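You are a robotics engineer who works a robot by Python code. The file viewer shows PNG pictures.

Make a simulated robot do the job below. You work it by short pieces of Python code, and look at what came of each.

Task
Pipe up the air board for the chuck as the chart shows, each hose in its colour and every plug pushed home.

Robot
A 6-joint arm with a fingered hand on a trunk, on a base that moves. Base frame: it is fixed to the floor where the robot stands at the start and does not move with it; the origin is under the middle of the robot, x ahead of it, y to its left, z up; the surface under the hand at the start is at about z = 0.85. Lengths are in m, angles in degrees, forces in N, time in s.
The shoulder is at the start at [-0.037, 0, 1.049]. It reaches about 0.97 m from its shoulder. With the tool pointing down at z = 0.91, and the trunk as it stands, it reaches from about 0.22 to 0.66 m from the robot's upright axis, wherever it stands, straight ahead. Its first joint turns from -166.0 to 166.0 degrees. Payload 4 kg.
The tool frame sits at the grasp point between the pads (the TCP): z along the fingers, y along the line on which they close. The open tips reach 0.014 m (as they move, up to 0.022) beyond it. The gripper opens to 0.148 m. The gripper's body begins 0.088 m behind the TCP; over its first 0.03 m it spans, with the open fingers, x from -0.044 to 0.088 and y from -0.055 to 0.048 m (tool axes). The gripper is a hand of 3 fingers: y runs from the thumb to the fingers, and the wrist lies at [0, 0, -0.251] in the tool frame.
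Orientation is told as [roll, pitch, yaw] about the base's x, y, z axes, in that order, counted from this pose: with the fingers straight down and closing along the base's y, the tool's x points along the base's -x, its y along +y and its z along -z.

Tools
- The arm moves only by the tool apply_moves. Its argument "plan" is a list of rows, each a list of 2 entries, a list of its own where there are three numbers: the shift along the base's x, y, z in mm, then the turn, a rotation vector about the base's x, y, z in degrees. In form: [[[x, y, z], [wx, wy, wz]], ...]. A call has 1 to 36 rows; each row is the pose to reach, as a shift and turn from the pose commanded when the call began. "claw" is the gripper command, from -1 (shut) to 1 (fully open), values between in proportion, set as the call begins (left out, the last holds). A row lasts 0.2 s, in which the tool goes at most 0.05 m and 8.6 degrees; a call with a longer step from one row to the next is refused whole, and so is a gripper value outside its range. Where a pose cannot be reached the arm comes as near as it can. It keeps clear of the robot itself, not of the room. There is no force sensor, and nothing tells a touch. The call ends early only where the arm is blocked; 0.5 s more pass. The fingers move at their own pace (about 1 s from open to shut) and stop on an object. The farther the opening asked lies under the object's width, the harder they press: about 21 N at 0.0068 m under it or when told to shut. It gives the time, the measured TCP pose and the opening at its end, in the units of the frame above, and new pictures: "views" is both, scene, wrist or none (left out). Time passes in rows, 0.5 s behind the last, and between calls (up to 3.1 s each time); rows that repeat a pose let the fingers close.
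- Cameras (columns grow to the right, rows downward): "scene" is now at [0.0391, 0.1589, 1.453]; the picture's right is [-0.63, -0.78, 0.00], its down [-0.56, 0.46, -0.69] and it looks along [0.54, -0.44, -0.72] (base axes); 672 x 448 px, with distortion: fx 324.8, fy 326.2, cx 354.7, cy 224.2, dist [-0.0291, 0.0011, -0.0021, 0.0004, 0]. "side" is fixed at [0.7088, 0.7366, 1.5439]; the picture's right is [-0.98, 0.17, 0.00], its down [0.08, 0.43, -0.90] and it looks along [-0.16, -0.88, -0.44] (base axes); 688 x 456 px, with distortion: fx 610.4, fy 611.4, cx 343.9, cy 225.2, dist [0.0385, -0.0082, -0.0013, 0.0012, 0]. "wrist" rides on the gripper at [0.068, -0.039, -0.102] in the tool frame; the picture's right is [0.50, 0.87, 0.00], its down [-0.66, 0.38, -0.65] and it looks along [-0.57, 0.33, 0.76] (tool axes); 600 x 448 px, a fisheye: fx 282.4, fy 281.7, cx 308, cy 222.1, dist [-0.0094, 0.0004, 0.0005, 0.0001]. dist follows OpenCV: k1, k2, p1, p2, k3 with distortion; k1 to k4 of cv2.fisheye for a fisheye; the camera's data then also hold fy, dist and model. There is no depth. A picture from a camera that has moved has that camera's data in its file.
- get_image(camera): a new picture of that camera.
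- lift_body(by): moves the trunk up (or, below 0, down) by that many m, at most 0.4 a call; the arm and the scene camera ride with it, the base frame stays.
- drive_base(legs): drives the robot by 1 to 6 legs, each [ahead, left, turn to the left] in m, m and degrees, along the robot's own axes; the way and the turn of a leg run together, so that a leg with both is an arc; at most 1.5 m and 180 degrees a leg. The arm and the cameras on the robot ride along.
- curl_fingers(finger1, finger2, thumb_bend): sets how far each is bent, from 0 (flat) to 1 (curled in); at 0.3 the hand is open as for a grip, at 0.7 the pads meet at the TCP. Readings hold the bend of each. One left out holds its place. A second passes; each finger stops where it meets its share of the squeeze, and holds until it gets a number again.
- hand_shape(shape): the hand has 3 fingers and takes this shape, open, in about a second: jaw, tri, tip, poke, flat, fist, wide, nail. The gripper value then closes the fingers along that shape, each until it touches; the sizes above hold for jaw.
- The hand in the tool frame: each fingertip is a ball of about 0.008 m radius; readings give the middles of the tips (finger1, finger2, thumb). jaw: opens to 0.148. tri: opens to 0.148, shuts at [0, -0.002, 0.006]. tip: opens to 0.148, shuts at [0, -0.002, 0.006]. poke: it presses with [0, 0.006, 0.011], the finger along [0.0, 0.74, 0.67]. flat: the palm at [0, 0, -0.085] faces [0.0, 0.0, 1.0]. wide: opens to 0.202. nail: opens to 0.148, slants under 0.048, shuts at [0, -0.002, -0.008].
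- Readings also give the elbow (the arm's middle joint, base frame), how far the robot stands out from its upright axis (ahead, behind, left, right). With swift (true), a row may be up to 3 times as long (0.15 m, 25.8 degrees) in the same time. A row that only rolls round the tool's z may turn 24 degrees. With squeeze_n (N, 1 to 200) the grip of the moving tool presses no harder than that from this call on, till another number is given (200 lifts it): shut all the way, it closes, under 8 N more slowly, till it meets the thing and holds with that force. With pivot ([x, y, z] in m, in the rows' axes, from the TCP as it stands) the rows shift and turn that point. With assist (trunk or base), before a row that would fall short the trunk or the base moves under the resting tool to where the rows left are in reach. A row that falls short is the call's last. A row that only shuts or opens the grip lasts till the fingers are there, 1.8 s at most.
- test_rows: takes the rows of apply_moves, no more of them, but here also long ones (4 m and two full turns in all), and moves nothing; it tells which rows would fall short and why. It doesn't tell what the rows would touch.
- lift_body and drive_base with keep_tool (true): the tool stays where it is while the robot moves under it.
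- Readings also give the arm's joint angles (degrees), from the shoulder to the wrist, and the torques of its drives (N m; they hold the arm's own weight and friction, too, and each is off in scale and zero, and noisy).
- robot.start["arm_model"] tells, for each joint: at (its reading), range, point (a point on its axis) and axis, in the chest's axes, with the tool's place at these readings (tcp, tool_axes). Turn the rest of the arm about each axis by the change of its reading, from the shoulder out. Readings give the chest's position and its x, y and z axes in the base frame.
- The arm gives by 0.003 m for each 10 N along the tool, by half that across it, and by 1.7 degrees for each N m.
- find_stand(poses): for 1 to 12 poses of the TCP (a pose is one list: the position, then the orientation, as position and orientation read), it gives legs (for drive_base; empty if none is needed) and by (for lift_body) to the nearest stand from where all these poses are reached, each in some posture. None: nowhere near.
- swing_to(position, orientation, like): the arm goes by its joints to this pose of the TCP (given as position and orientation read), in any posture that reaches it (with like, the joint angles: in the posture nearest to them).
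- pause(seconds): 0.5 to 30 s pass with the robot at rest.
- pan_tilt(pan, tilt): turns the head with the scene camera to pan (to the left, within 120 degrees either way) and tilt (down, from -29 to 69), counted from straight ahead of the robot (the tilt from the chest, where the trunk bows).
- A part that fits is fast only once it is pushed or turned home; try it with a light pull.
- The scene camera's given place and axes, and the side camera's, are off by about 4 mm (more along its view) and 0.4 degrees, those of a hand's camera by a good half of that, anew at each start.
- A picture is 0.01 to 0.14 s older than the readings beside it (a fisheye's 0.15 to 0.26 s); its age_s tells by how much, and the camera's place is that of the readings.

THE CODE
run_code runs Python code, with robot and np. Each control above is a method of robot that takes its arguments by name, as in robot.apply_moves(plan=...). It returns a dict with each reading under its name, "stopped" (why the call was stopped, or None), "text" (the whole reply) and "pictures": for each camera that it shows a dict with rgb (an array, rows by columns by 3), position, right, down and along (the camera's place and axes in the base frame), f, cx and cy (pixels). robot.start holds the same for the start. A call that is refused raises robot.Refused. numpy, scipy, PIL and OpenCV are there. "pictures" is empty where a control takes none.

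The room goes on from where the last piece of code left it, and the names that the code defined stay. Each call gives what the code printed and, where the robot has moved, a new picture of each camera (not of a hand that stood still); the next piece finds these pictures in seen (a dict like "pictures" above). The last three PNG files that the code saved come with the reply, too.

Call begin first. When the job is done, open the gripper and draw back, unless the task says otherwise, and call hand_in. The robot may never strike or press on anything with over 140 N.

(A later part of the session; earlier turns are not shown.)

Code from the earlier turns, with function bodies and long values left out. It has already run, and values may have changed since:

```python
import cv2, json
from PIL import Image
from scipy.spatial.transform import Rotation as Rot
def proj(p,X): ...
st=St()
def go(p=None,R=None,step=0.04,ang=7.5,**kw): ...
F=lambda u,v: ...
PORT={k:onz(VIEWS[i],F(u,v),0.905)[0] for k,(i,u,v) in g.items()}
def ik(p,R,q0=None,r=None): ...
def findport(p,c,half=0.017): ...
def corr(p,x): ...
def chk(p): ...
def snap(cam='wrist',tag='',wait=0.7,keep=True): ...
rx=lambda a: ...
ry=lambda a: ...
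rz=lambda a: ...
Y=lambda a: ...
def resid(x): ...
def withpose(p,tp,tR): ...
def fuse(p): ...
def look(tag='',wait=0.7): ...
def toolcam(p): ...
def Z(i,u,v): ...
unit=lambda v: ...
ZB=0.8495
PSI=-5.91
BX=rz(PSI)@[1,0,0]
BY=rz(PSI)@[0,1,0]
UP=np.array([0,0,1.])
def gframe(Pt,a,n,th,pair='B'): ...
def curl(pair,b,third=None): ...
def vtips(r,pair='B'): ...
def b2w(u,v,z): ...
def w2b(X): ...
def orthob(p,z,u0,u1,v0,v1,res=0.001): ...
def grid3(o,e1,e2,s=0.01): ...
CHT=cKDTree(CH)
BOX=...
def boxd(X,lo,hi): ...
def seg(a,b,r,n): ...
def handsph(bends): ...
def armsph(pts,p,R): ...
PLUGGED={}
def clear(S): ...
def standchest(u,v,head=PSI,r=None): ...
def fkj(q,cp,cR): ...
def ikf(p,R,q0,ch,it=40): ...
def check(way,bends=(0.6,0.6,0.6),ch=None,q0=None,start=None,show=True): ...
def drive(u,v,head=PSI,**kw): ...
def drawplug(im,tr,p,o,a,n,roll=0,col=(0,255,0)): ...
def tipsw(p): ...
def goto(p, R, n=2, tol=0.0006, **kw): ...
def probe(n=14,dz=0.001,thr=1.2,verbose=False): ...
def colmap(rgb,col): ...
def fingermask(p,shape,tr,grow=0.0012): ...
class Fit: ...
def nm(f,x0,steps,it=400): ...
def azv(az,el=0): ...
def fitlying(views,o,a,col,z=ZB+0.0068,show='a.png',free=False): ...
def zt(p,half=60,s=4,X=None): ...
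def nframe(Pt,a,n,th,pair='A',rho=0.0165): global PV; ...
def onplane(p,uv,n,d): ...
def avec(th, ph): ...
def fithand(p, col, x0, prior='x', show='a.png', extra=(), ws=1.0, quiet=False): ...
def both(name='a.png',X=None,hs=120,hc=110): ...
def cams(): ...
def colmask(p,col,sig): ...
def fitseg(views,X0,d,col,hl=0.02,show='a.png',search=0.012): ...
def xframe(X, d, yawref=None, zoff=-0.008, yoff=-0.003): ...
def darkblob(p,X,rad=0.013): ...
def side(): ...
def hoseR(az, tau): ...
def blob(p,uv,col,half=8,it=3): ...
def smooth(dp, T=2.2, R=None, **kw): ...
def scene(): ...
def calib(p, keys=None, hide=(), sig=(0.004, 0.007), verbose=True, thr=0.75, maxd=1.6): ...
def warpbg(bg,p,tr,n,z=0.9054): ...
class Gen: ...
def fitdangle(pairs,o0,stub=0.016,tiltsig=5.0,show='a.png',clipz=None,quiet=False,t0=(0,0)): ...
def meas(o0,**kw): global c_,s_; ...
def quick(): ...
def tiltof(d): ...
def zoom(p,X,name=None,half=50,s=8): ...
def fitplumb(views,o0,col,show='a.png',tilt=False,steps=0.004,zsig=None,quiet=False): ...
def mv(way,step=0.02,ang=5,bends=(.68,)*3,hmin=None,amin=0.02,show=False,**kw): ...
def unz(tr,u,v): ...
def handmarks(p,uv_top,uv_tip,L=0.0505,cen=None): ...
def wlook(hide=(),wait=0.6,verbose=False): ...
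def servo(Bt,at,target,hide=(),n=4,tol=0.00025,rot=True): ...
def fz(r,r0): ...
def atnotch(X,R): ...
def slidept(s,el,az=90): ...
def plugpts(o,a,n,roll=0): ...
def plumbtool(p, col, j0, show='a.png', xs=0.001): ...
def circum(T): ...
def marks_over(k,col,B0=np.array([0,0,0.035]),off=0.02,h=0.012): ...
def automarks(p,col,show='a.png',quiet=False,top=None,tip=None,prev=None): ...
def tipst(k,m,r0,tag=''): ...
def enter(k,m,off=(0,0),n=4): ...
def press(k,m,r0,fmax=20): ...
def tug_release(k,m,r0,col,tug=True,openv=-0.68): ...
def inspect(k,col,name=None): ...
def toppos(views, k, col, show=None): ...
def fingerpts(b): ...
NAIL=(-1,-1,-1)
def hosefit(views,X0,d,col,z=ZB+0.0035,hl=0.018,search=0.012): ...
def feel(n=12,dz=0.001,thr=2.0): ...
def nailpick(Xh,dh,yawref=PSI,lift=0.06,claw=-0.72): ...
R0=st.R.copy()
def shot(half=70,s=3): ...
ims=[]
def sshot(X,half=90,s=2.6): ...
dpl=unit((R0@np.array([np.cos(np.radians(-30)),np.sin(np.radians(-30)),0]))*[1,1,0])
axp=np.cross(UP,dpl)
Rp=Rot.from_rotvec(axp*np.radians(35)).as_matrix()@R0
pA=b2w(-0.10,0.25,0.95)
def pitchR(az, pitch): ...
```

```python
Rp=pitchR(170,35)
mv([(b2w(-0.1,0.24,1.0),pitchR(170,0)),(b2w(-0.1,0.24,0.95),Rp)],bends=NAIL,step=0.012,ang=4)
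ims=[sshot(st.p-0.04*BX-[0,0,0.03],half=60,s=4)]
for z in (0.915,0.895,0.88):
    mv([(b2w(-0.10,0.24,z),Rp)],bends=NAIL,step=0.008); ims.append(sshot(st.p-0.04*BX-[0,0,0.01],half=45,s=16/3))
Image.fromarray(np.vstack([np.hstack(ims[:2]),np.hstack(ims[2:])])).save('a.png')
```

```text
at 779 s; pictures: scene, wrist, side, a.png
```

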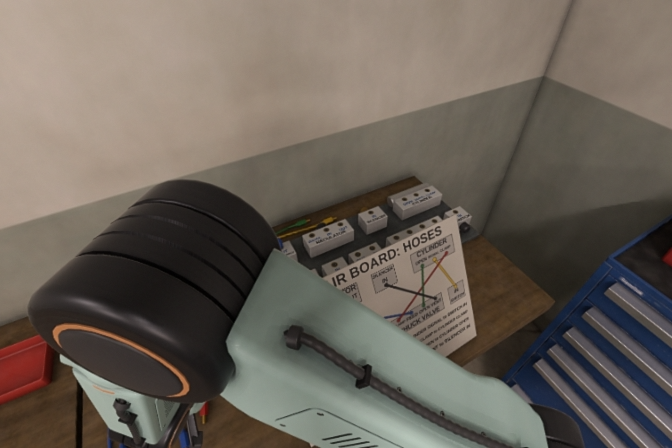

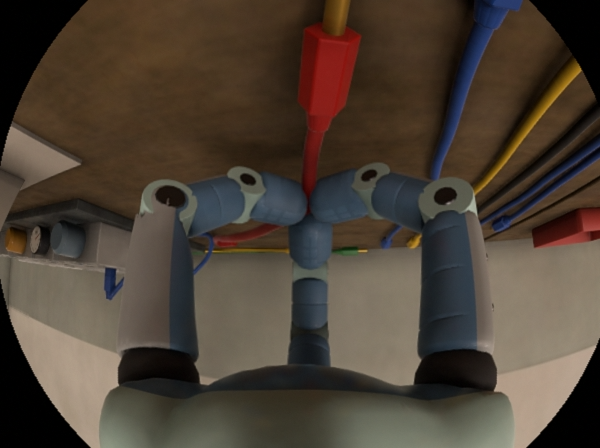

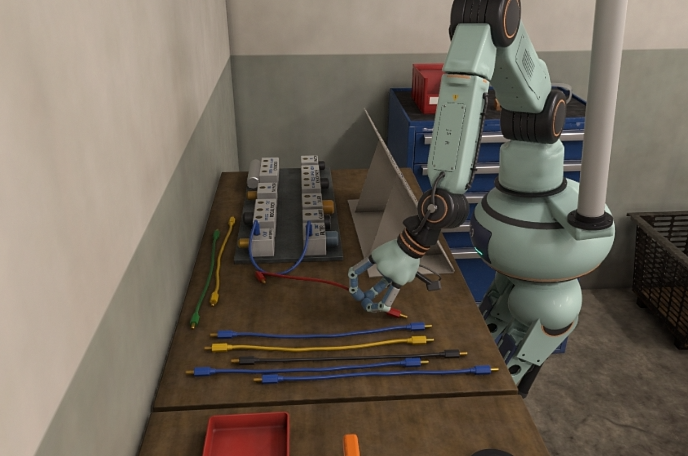

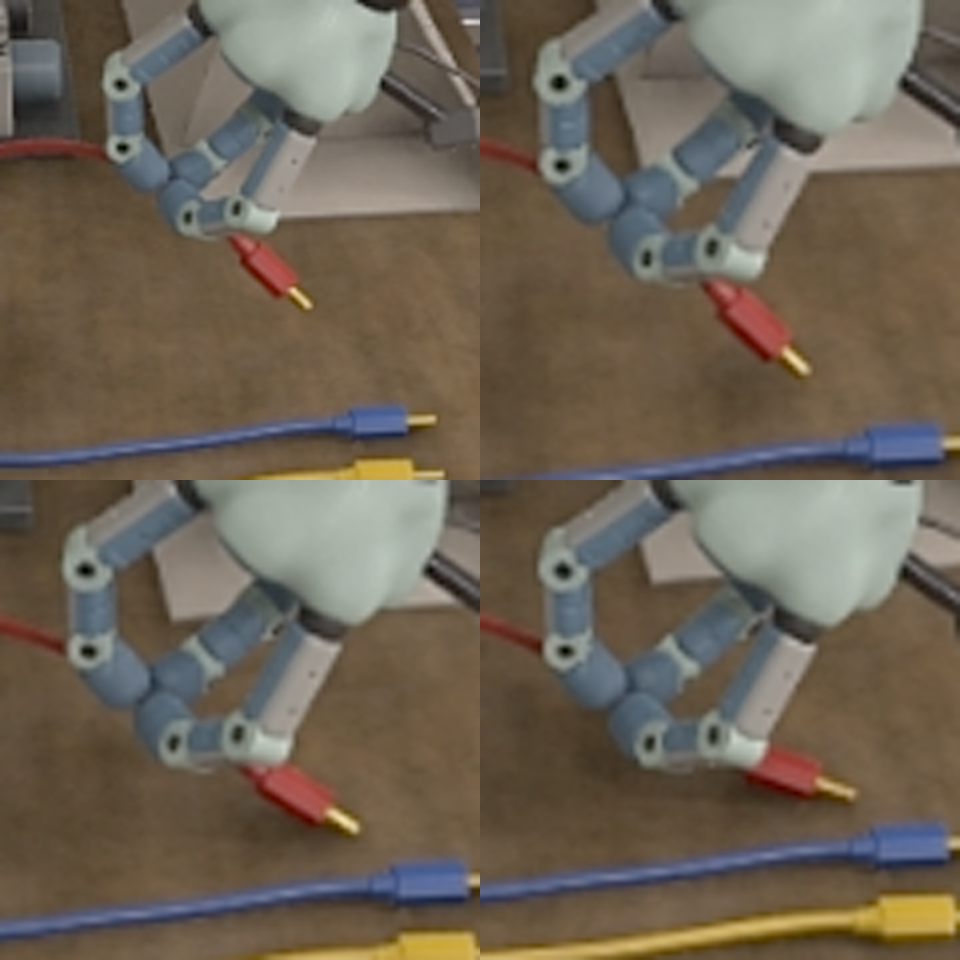

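```python
mv([(b2w(-0.10,0.24,0.95),Rp)],bends=NAIL,step=0.012)
ims=[sshot(st.p-0.03*BX-[0,0,0.03],half=45,s=16/3)]
Rq=pitchR(165,58)
mv([(b2w(-0.10,0.24,0.95),Rq)],bends=NAIL,step=0.012,ang=4,show=True)
for dz,du in ((0.915,0),(0.905,-0.015),(0.895,-0.03)):
    mv([(b2w(-0.10+du,0.24,dz),Rq)],bends=NAIL,step=0.008,hmin={'bench':0.008}); ims.append(sshot(st.p-0.02*BX-[0,0,0.02],half=45,s=16/3))
Image.fromarray(np.vstack([np.hstack(ims[:2]),np.hstack(ims[2:])])).save('a.png')
```

```text
end [-59.  41.   0. 118. -94.  60.  97.] e 0.0000 marg [105.  77.  29.  70.  55.  75.] min|J6| 41 jump 8 arm {} hand {}
at 789 s; pictures: scene, wrist, side, a.png
```

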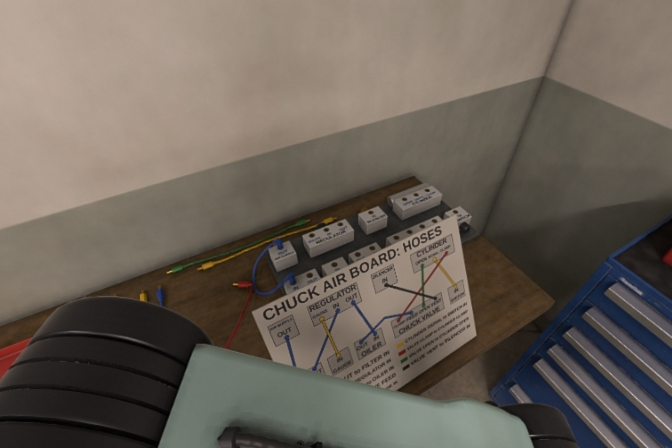

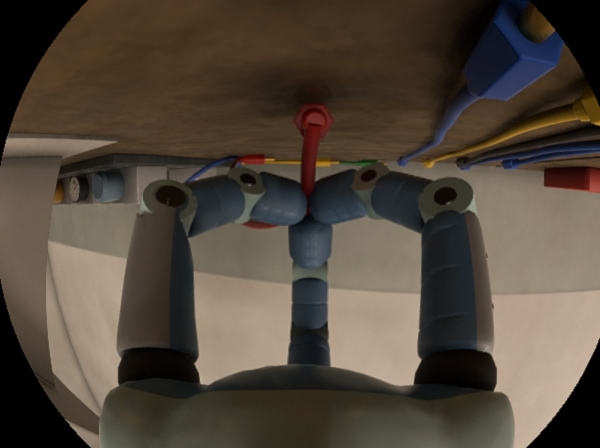

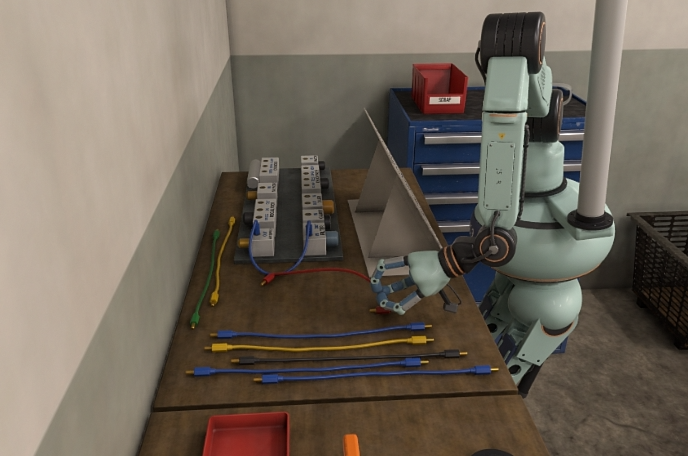

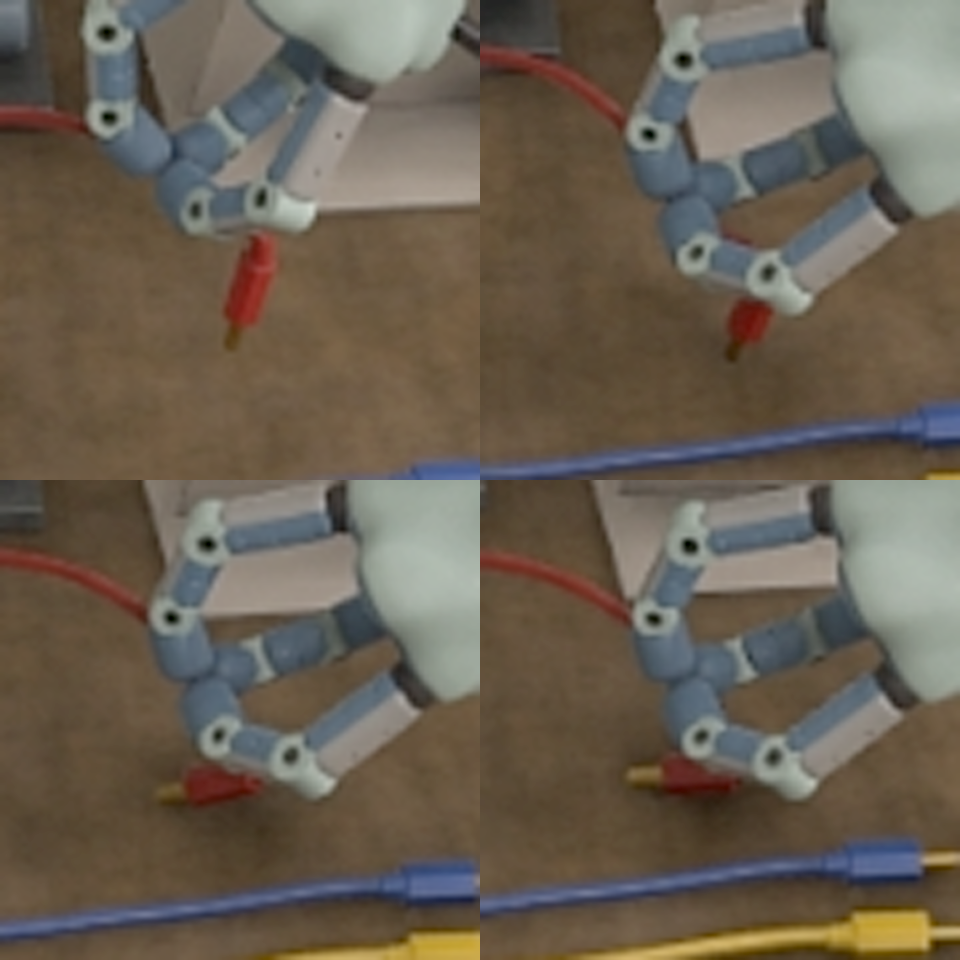

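```python
mv([(b2w(-0.13,0.24,0.95),Rq),(b2w(-0.15,0.24,0.96),pitchR(175,20)),(b2w(-0.18,0.24,0.96),hoseR(180,0))],bends=NAIL,step=0.012,ang=4,show=True)
robot.pause(seconds=1)
check([(b2w(-0.328,0.235,0.93),hoseR(180,0)),(b2w(-0.328,0.235,0.858),hoseR(180,0))],bends=NAIL)
print(st.r['opening'],vtips(st.r,'A').tolist())
```

```text
end [-43.  26.   0. 111.  -6.  39. -41.] e 0.0000 marg [102.  74.  25.  70.  54.  69.] min|J6| 28 jump 16 arm {} hand {}
end [-57.  33.   0. 130. -19.  15. -13.] e 0.0000 marg [106.  85.  16. 145.  79. 134.] min|J6| 15 jump 4 arm {} hand {'bench': 8}
0.0022 [[9.1, 4.9, -7.3], [-6.6, 5.9, -6.6], [-0.8, -9.0, -7.4]]
at 795 s; pictures: scene, wrist, side
```

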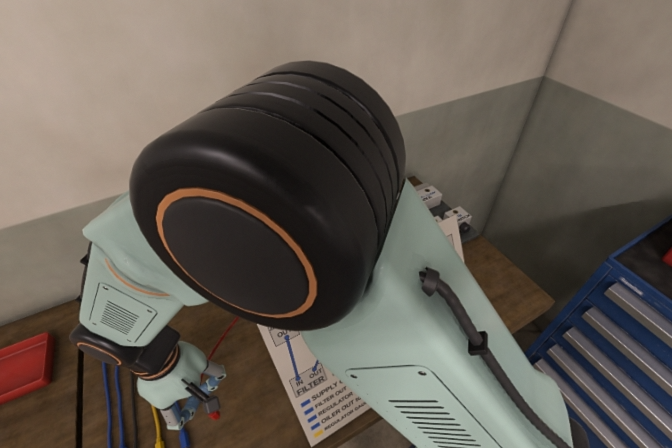

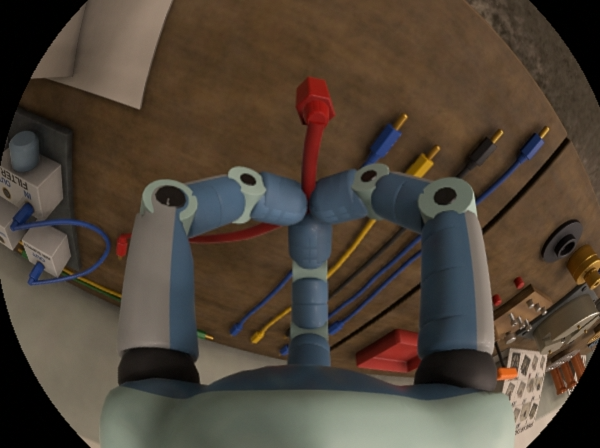

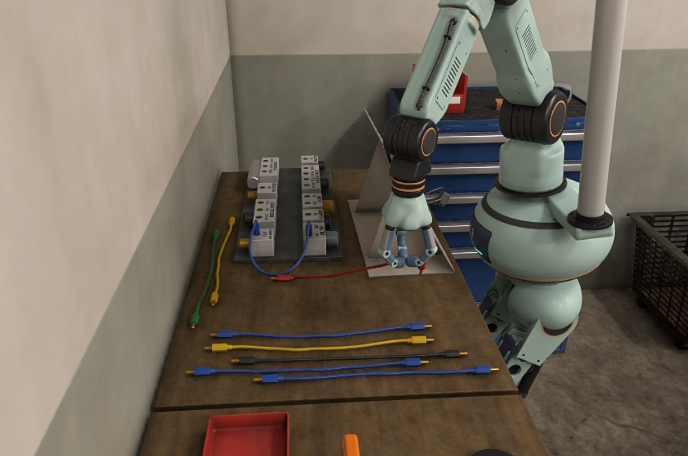

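```python
drive(-0.505,-0.135,keep_tool=True)
Re=hoseR(180,0)
mv([(b2w(-0.328,0.225,0.93),Re),(b2w(-0.328,0.225,0.87),Re)],bends=NAIL,step=0.012,show=True)
robot.pause(seconds=0.8)
a=goto(b2w(-0.328,0.225,0.858),Re,n=1); ims=[zt(a,90,2.6,X=st.p+st.R@[0.02,0,0])]
go(claw=-0.6,quiet=True); robot.pause(seconds=0.5); a=look(); ims.append(zt(a,90,2.6,X=st.p+st.R@[0.02,0,0]))
go(st.p+[0,0,0.05],step=0.01,quiet=True); a=look(); ims.append(zt(a,90,2.6,X=st.p+st.R@[0.02,0,0.04]))
Image.fromarray(np.hstack(ims)).save('a.png')
```

```text
base [-0.5034 -0.1326] -4.8 tcp [-0.1801  0.2404  0.9615] [-46.9, 30.5, 0.0, 103.0, -5.8, 42.8, -37.8]
end [-60.  33.   0. 124. -14.  20. -15.] e 0.0000 marg [103.  85.  23. 150.  75. 141.] min|J6| 20 jump 4 arm {} hand {'bench': 20}
at 813 s; pictures: scene, wrist, side, a.png
```

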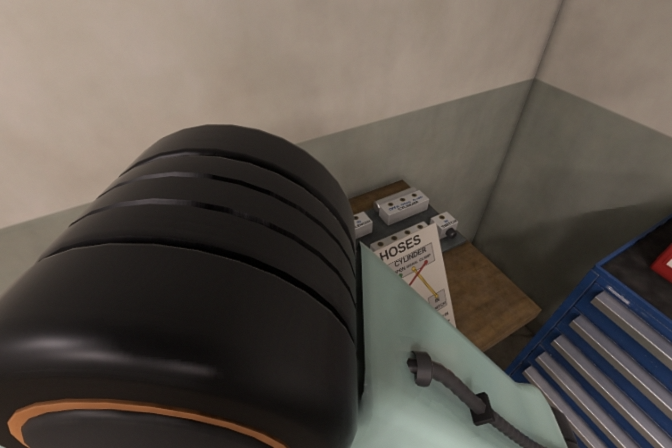

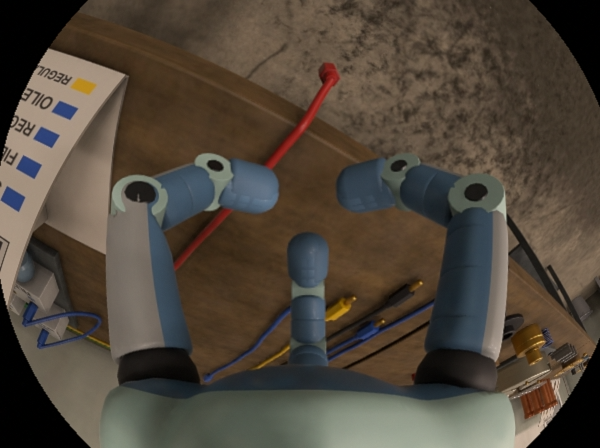

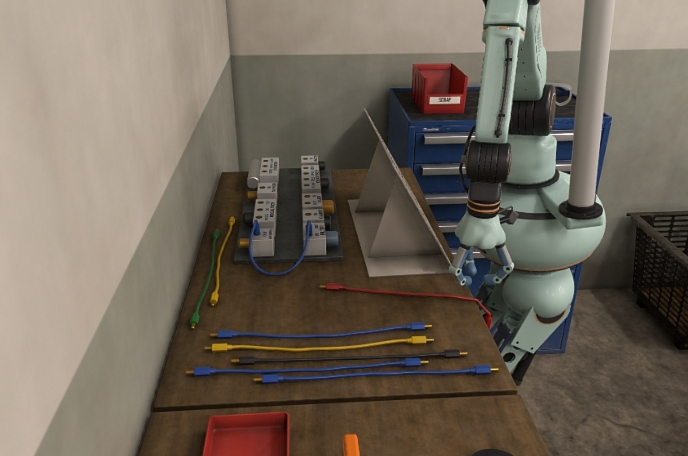

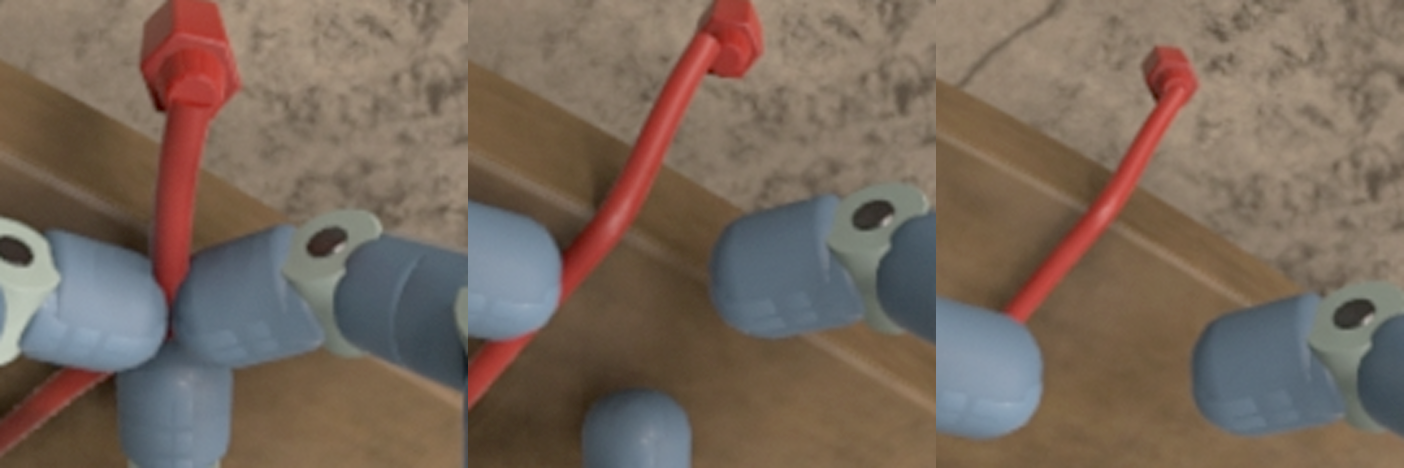

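```python
robot.hand_shape(shape='jaw'); go(claw=-0.5,quiet=True)
Rg=Y(PSI+42)
def edgeviews(o0,col,Rg,h=0.075):
    V=[]
    mv([(o0+[0,0,h+0.02]+0.015*BY,Rg)],bends=(.6,)*3,step=0.02,ang=7); V.append(look(wait=1.5))
    mv([(o0+[0,0,h]-0.02*BY+0.01*BX,Rg)],bends=(.6,)*3,step=0.02); V.append(look(wait=0.8))
    V.append(side()); return V
o0=b2w(-0.368,0.23,0.80)
V=edgeviews(o0,'red',Rg)
def blob2(p,X,col,half):
    uv=proj(p,X)[0]; L=colmap(p['rgb'],col)>0.2; yy,xx=np.nonzero(L); k=(abs(xx-uv[0])<half)&(abs(yy-uv[1])<half); return xx[k],yy[k]
Image.fromarray(np.hstack([zoom(p,o0+[0,0,0.015],half=80 if p['model']=='fisheye' else 32,s=2.5 if p['model']=='fisheye' else 6.25)[0] for p in V])).save('b.png')
f=fitplumb(V,o0,'red',steps=0.007)
```

```text
plumb o b [-368.1  217.6  786.9] roll 24 tilt [] score 987
at 822 s; pictures: scene, wrist, side, b.png, a.png
```

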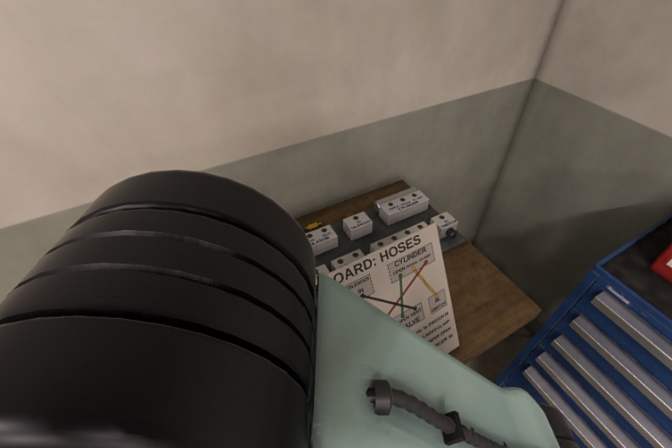

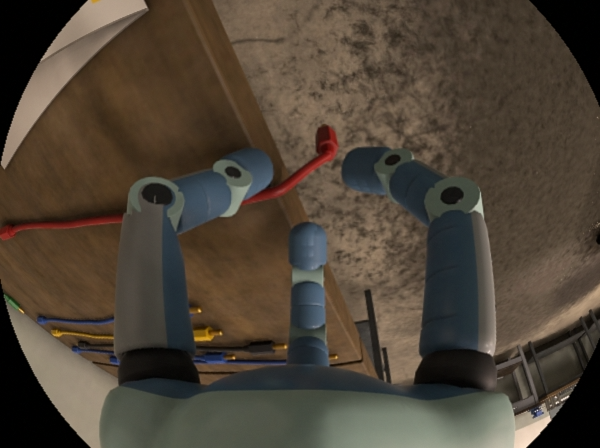

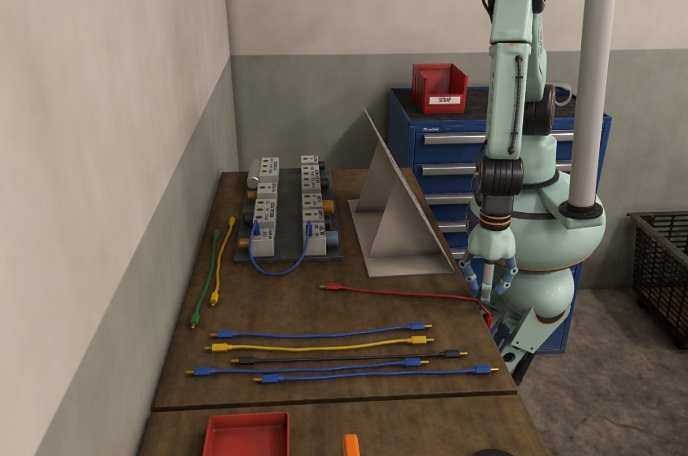

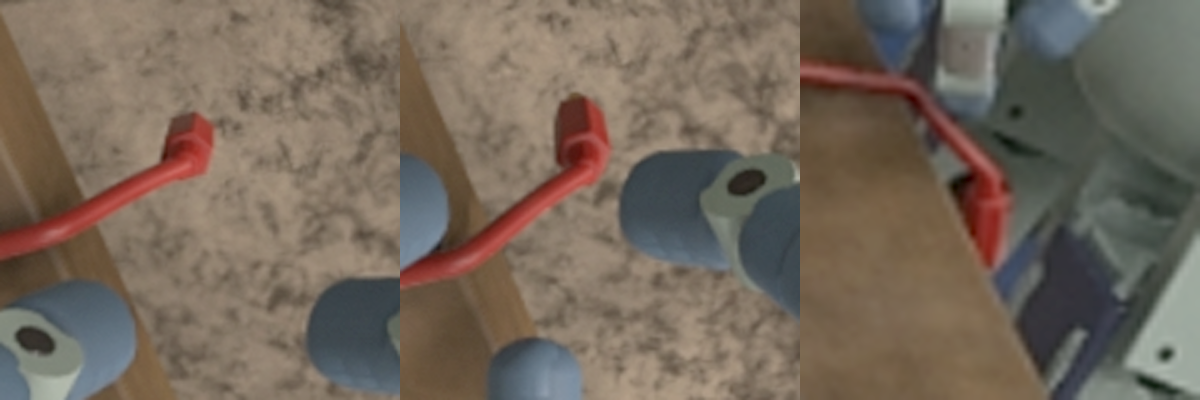

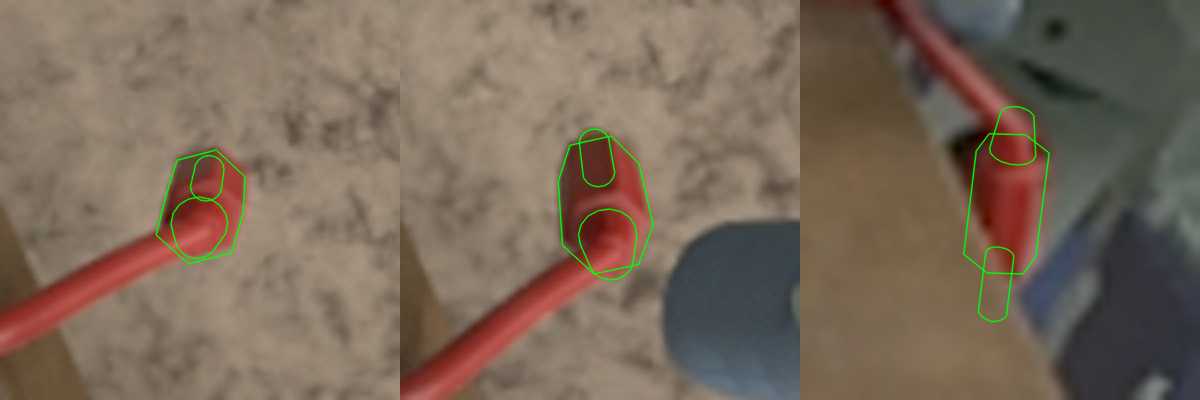

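```python
ims=[orthob(p,ZB,-0.40,-0.29,0.15,0.30,res=0.00025) for p in V[:2]]
for im in ims:
    for u in (-0.33,-0.34,-0.35): 
        y=int((-0.29-u)/0.00025); cv2.line(im,(40,y),(120,y),(0,255,0),1); cv2.line(im,(480,y),(560,y),(0,255,0),1)
Image.fromarray(np.hstack(ims)).save('a.png')
print([w2b(p['position']) for p in V])
```

```text
[array([-0.3964,  0.1719,  0.9977]), array([-0.3852,  0.1371,  0.977 ]), array([0.014 , 1.2553, 1.5443])]
at 822 s; pictures: a.png
```

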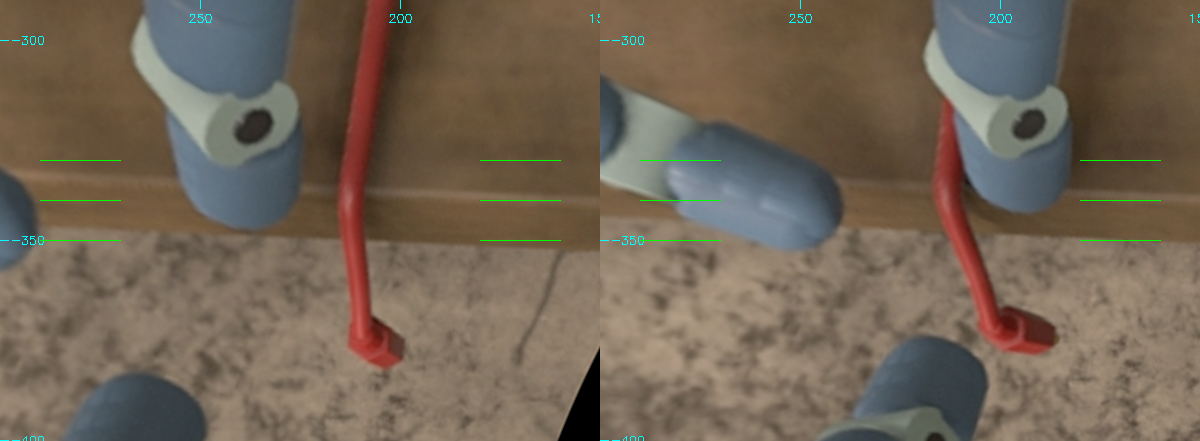

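```python
def clear(S):
    X=w2b(S[:,:3]); r=S[:,3]; Xb=X.copy(); Xb[:,0]-=0.05*(np.clip(X[:,1],-0.1,0.5)-0.21)
    out={'chart':(CHT.query(X)[0]-r).min(),'wall':(0.264-X[:,0]-r).min(),'blocks':min((boxd(X,lo,hi)-r).min() for lo,hi in BOX),'bench':(boxd(Xb,np.array([-0.3375,-0.555,0.8]),np.array([0.3,1.5,ZB]))-r).min()}
    if PLUGGED: out['plugs']=min((boxd(X,w2b(PORT[k]),w2b(PORT[k])+[0,0,0.032])-0.007-r).min() for k in PLUGGED)
    return out
o=f['o']-[0,0,0.002]; J=o+[0,0,0.035]
def edgepose(J,tilt,yaw=PSI+30,back=0.0):
    R=Rot.from_rotvec(-np.cross(UP,azv(PSI-3))*np.radians(tilt)).as_matrix()@Y(yaw)
    return J+R[:,2]*(0.012-back),R
for tl in (0,10,15,20):
  for yw in (27,35):
    p_,R_=edgepose(J,tl,PSI+yw); print(tl,yw,(R_[:,2]@BX).round(2),end=' '); check([(edgepose(J,tl,PSI+yw,0.05)),(p_,R_)],bends=(.62,)*3)
```

```text
0 27 0.0 end [-64.  42.   0. 127. -30.  10. -17.] e 0.0000 marg [ 99.  76.  18. 134.  98. 131.] min|J6| 10 jump 7 arm {} hand {'bench': -9}
0 35 0.0 end [-64.  42.   0. 127. -30.  10. -25.] e 0.0000 marg [ 99.  76.  18. 134.  98. 130.] min|J6| 10 jump 7 arm {} hand {'bench': -7}
10 27 0.17 end [-70.  42.   0. 129. -76.  15.  34.] e 0.0000 marg [ 92.  76.  16.  88.  97. 138.] min|J6| 15 jump 17 arm {} hand {'bench': -4}
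10 35 0.17 end [-70.  42.   0. 129. -76.  15.  26.] e 0.0000 marg [ 92.  76.  16.  88.  97. 143.] min|J6| 15 jump 19 arm {} hand {'bench': -2}
15 27 0.26 end [-73.  43.   0. 130. -85.  20.  46.] e 0.0000 marg [ 88.  75.  15.  79.  93. 126.] min|J6| 16 jump 23 arm {} hand {'bench': -1}
15 35 0.26 end [-73.  43.   0. 130. -85.  20.  38.] e 0.0000 marg [ 88.  75.  15.  79.  93. 134.] min|J6| 17 jump 25 arm {} hand {'bench': 0}
20 27 0.34 end [-76.  45.   0. 130. -89.  25.  53.] e 0.0000 marg [ 85.  73.  14.  75.  89. 119.] min|J6| 16 jump 23 arm {} hand {'bench': 3}
20 35 0.34 end [-76.  45.   0. 130. -89.  25.  45.] e 0.0000 marg [ 85.  73.  15.  75.  89. 127.] min|J6| 17 jump 24 arm {} hand {'bench': 4}
at 822 s; pictures: none, as the robot has not moved
```

```python
go(claw=-0.62,quiet=True)
mv([edgepose(J,20,PSI+35,0.06)],bends=(.62,)*3,step=0.015,ang=4); V2=[look(wait=0.8)]
mv([edgepose(J,20,PSI+35,0.03)],bends=(.62,)*3,step=0.01); V2.append(look(wait=0.8))
f=fitplumb(V[:2]+V2,o,'red',steps=0.003)
print(vtips(st.r,'A').tolist())
```

```text
plumb o b [-367.9  217.4  786.6] roll 21 tilt [] score 2566
[[18.6, 11.7, 6.4], [-18.2, 10.4, 6.4], [0.1, -21.4, 6.0]]
at 827 s; pictures: scene, wrist, side, a.png
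```

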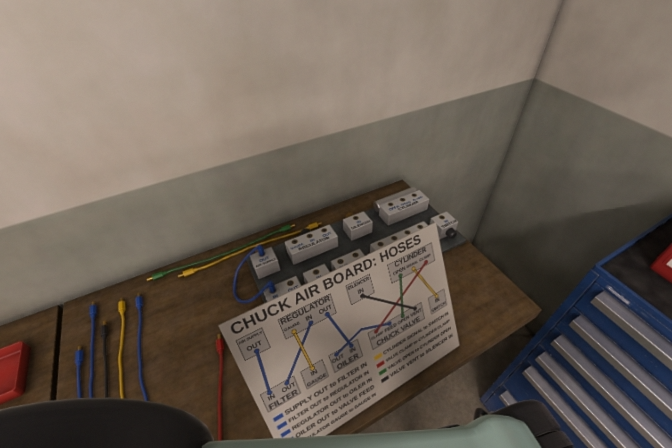

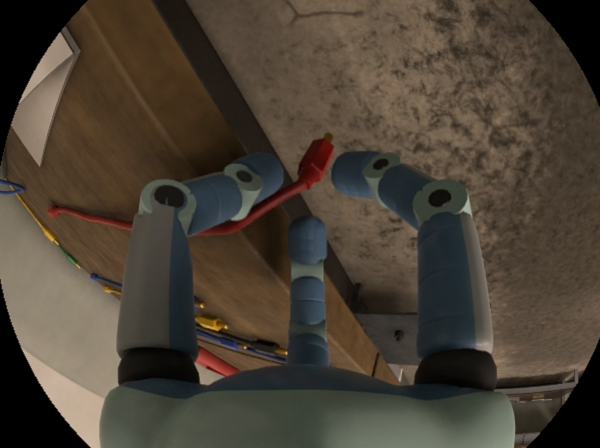

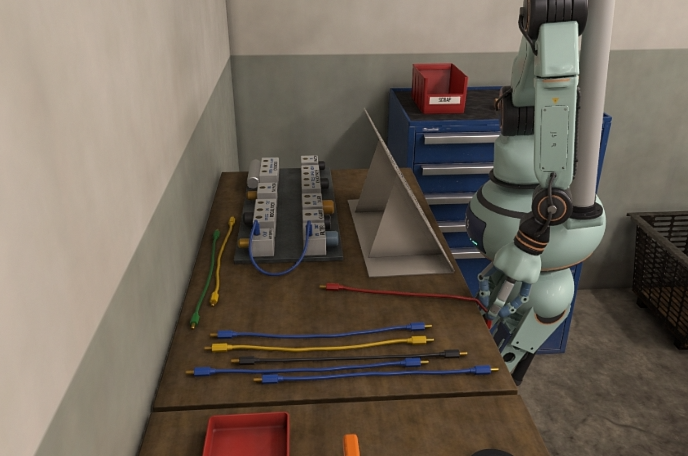

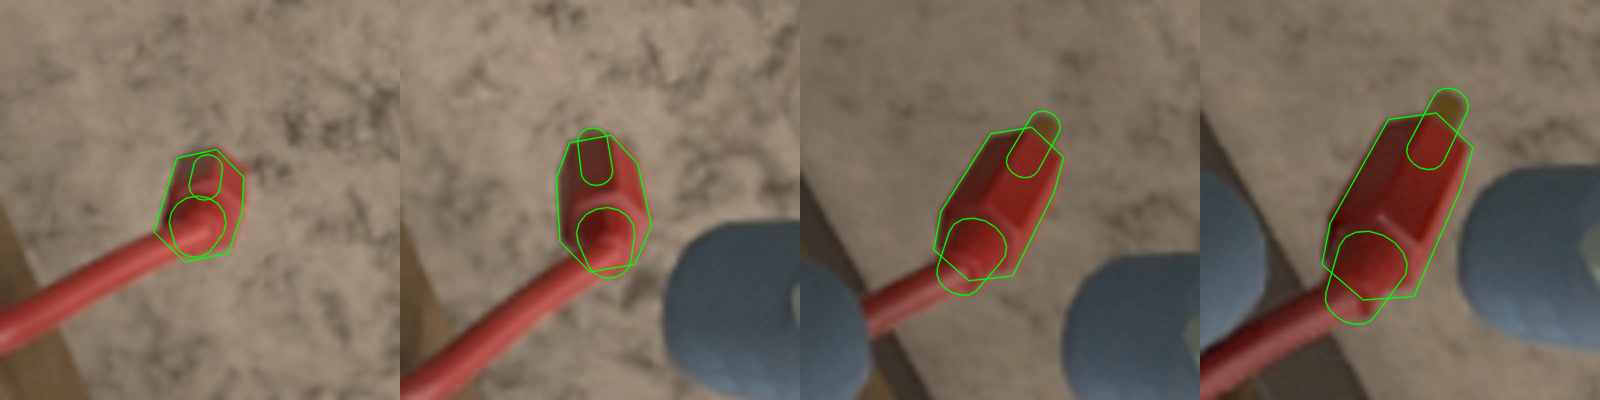

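```python
J=f['o']+[0,0,0.034]
p_,R_=edgepose(J,20,PSI+35,0.015); mv([(p_,R_)],bends=(.63,)*3,step=0.008); goto(p_,R_,n=2)
p_,R_=edgepose(J,20,PSI+35,0.0); go(st.p+R_[:,2]*0.015,step=0.005,quiet=True); a=goto(p_,R_,n=1); ims=[zt(a,60,3.5,X=st.p)]
go(claw=-1,squeeze_n=6,quiet=True); robot.pause(seconds=0.4); a=look(); ims.append(zt(a,60,3.5,X=st.p)); print(vtips(st.r,'A').tolist(),st.r['opening'])
go(claw=-1,squeeze_n=200,quiet=True); a=look(); ims.append(zt(a,60,3.5,X=st.p)); print(vtips(st.r,'A').tolist(),st.r['opening'])
Image.fromarray(np.hstack(ims)).save('b.png')
m=automarks(a,'red')
```

```text
Traceback (most recent call last):
  File "code100", line 5, in <module>
    go(claw=-1,squeeze_n=6,quiet=True); robot.pause(seconds=0.4); a=look(); ims.append(zt(a,60,3.5,X=st.p)); print(vtips(st.r,'A').tolist(),st.r['opening'])
                                        ~~~~~~~~~~~^^^^^^^^^^^^^
Refused: 0.4 is not a number from 0.5 to 30
at 834 s; pictures: scene, wrist, side
```

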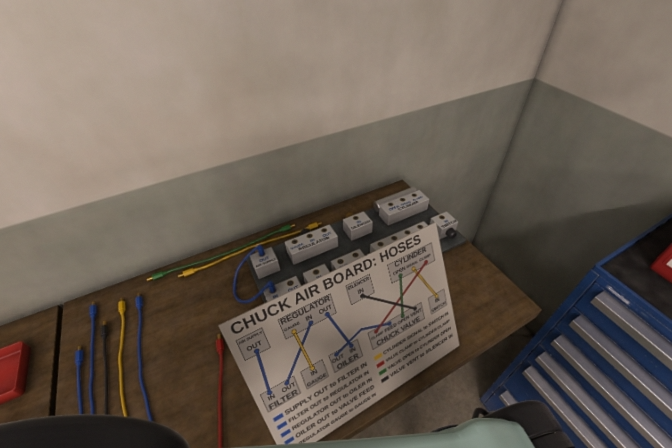

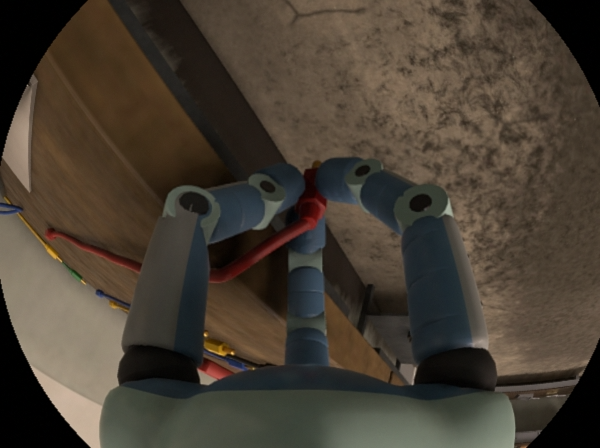

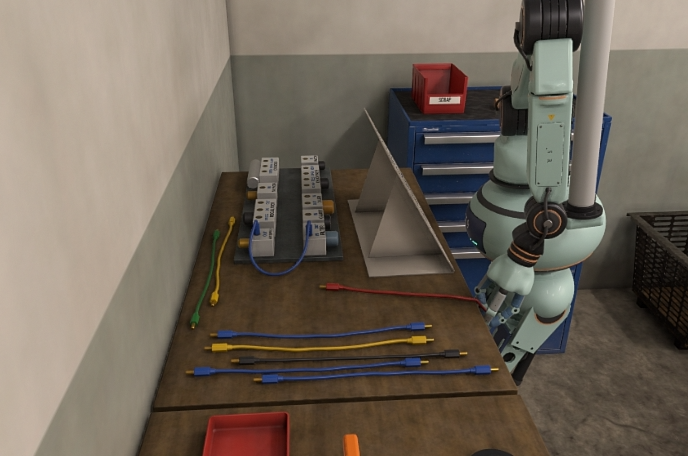

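```python
a=look(); ims.append(zt(a,60,3.5,X=st.p)); print(vtips(st.r,'A').tolist(),st.r['opening'])
m=automarks(a,'red',show=None)
Image.fromarray(np.hstack(ims+[cv2.resize(m['im'],(420,420))])).save('a.png')
```

```text
[[12.5, 5.7, 5.8], [-12.1, 5.3, 6.5], [0.1, -11.2, 5.0]] 0.009
top [  0.4   1.1 -13. ] tip [ 1.9  5.2 36.8] tilt x,y [1.8 4.7] res [ 0.   1.5  3.2 -0.3]
   px [308.8 223.1] [316.2 165.9] scores 0.60 0.57
at 835 s; pictures: scene, wrist, side, a.png
```

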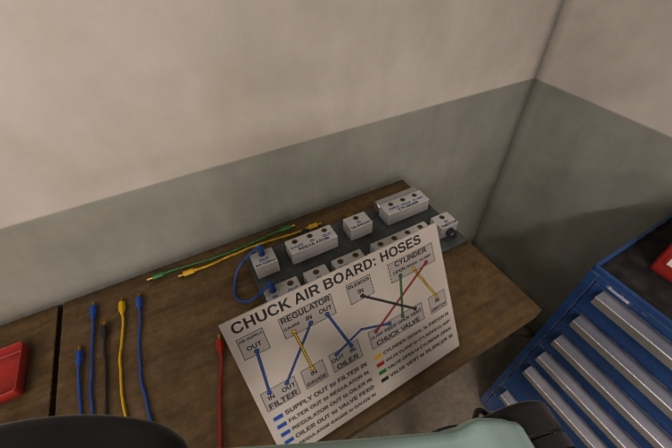

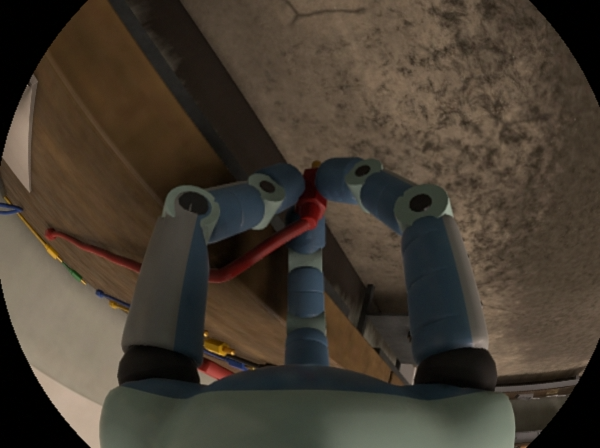

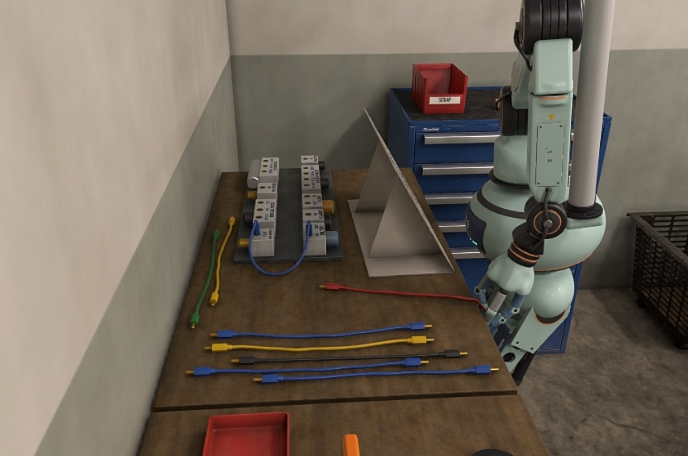

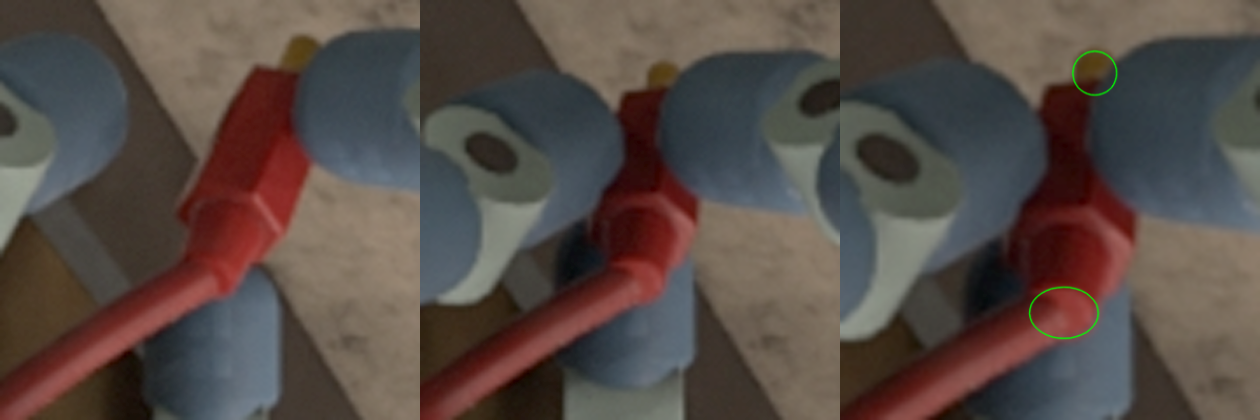

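```python
go(claw=-1,squeeze_n=200,quiet=True)
mv([(st.p-st.R[:,2]*0.07,st.R)],step=0.01)
mv([(b2w(-0.30,0.22,0.98),Y(PSI+30)),(b2w(-0.15,0.22,1.15),Y(PSI+30)),(b2w(-0.06,0.21,1.27),Y(PSI))],step=0.015,ang=5,show=True)
a=look(); m=automarks(a,'red'); print(vtips(st.r,'A').tolist(),st.r['opening'],st.r['joint angles'])
ch=standchest(-0.505,-0.30)
for P_,yw in [((0.02,0.0,1.33),-60),((0.0,-0.2,1.33),-150),((-0.05,-0.27,1.25),-216),((0.12,-0.501,0.975),-216),((0.12,-0.501,0.925),-216)]:
    q,e,pts=ikf(b2w(*P_),Y(yw),np.array([0,30,0,80,0,70,-yw-96.]),ch); print(P_,q.round(0),round(e,4),{k:round(v*1000) for k,v in clear(armsph(pts,b2w(*P_),Y(yw))).items()})
```

```text
end [-38.  28.   0.  52.  -3.  96. -47.] e 0.0000 marg [ 88.  89.  15. 106.  19. 104.] min|J6| 25 jump 19 arm {} hand {}
top [  3.6   4.4 -16.7] tip [ 0.6  3.3 33.2] tilt x,y [-3.5 -1.3] res [0.  3.2 4.2 0.3]
   px [319.9 226.8] [312.2 169.5] scores 0.89 0.42
[[11.0, 7.1, 6.3], [-9.7, 0.9, 3.9], [0.1, -7.8, 3.5]] 0.0078 [-37.9, 28.3, 0.0, 51.3, -3.5, 96.0, -51.5]
(0.02, 0.0, 1.33) [-31.  50.   0.   0.  -3. 124.  -2.] 0.0281 {'chart': 189, 'wall': 203, 'blocks': 417, 'bench': 277, 'plugs': 438}
(0.0, -0.2, 1.33) [-12.  21.   0.  51.  -1. 102.  70.] 0.0 {'chart': 254, 'wall': 202, 'blocks': 451, 'bench': 277, 'plugs': 550}
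(-0.05, -0.27, 1.25) [ -4.   8.   0.  84.  -0.  83. 129.] 0.0 {'chart': 260, 'wall': 251, 'blocks': 451, 'bench': 277, 'plugs': 537}
(0.12, -0.501, 0.975) [ 18.  53.   0.  53.   2.  69. 107.] 0.0 {'chart': 131, 'wall': 81, 'blocks': 233, 'bench': 277, 'plugs': 491}
(0.12, -0.501, 0.925) [ 18.  56.   0.  55.   2.  64. 107.] 0.0 {'chart': 112, 'wall': 81, 'blocks': 183, 'bench': 238, 'plugs': 475}
at 846 s; pictures: scene, wrist, side, a.png
```

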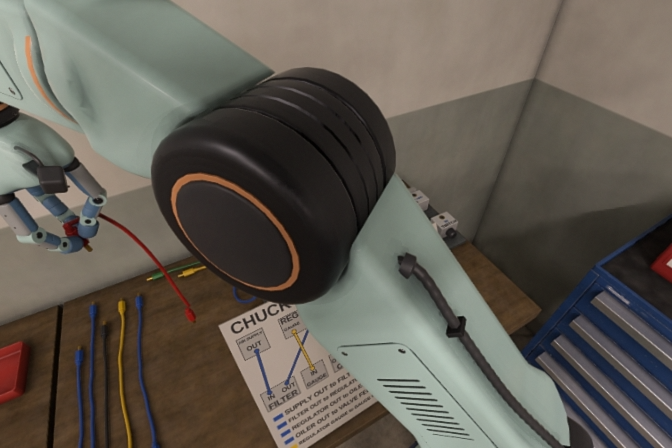

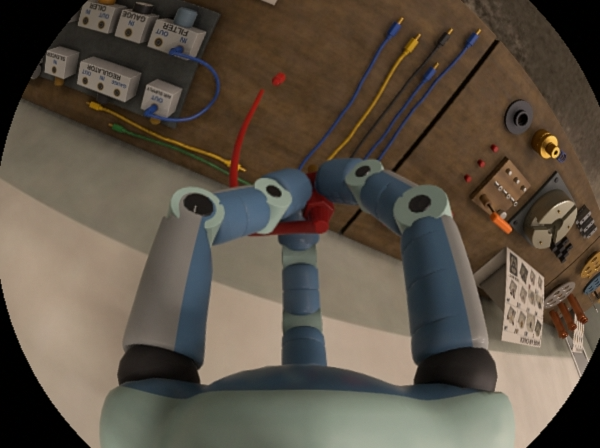

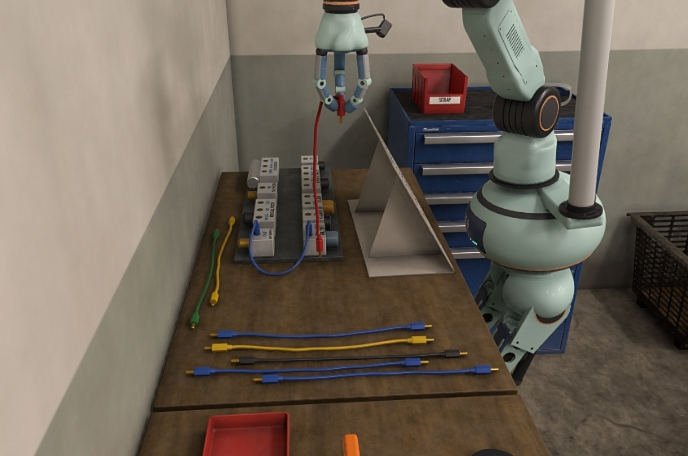

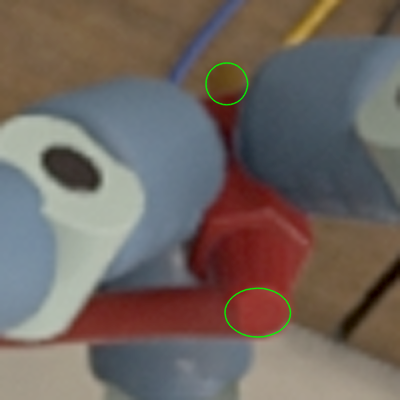

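```python
ims=[]
for i in range(2):
    st.r=robot.pause(seconds=1.0); print(vtips(st.r,'A').tolist(),st.r['opening'],{k:v for k,v in st.r.items() if 'bend' in k or 'finger' in k and k!='fingertips'})
s_=side(); c_=scene(); a=look()
Image.fromarray(np.hstack([zoom(s_,st.p,half=30,s=8)[0],zoom(c_,st.p,half=30,s=8)[0],zt(a,60,4,X=st.p)])).save('a.png')
```

```text
[[11.0, 7.1, 6.3], [-9.7, 0.9, 3.9], [0.1, -7.8, 3.5]] 0.0078 {'bend': [0.67, 0.7, 0.69]}
[[11.0, 7.1, 6.3], [-9.7, 0.9, 3.9], [0.1, -7.8, 3.5]] 0.0078 {'bend': [0.67, 0.7, 0.69]}
at 853 s; pictures: scene, wrist, side, a.png
```

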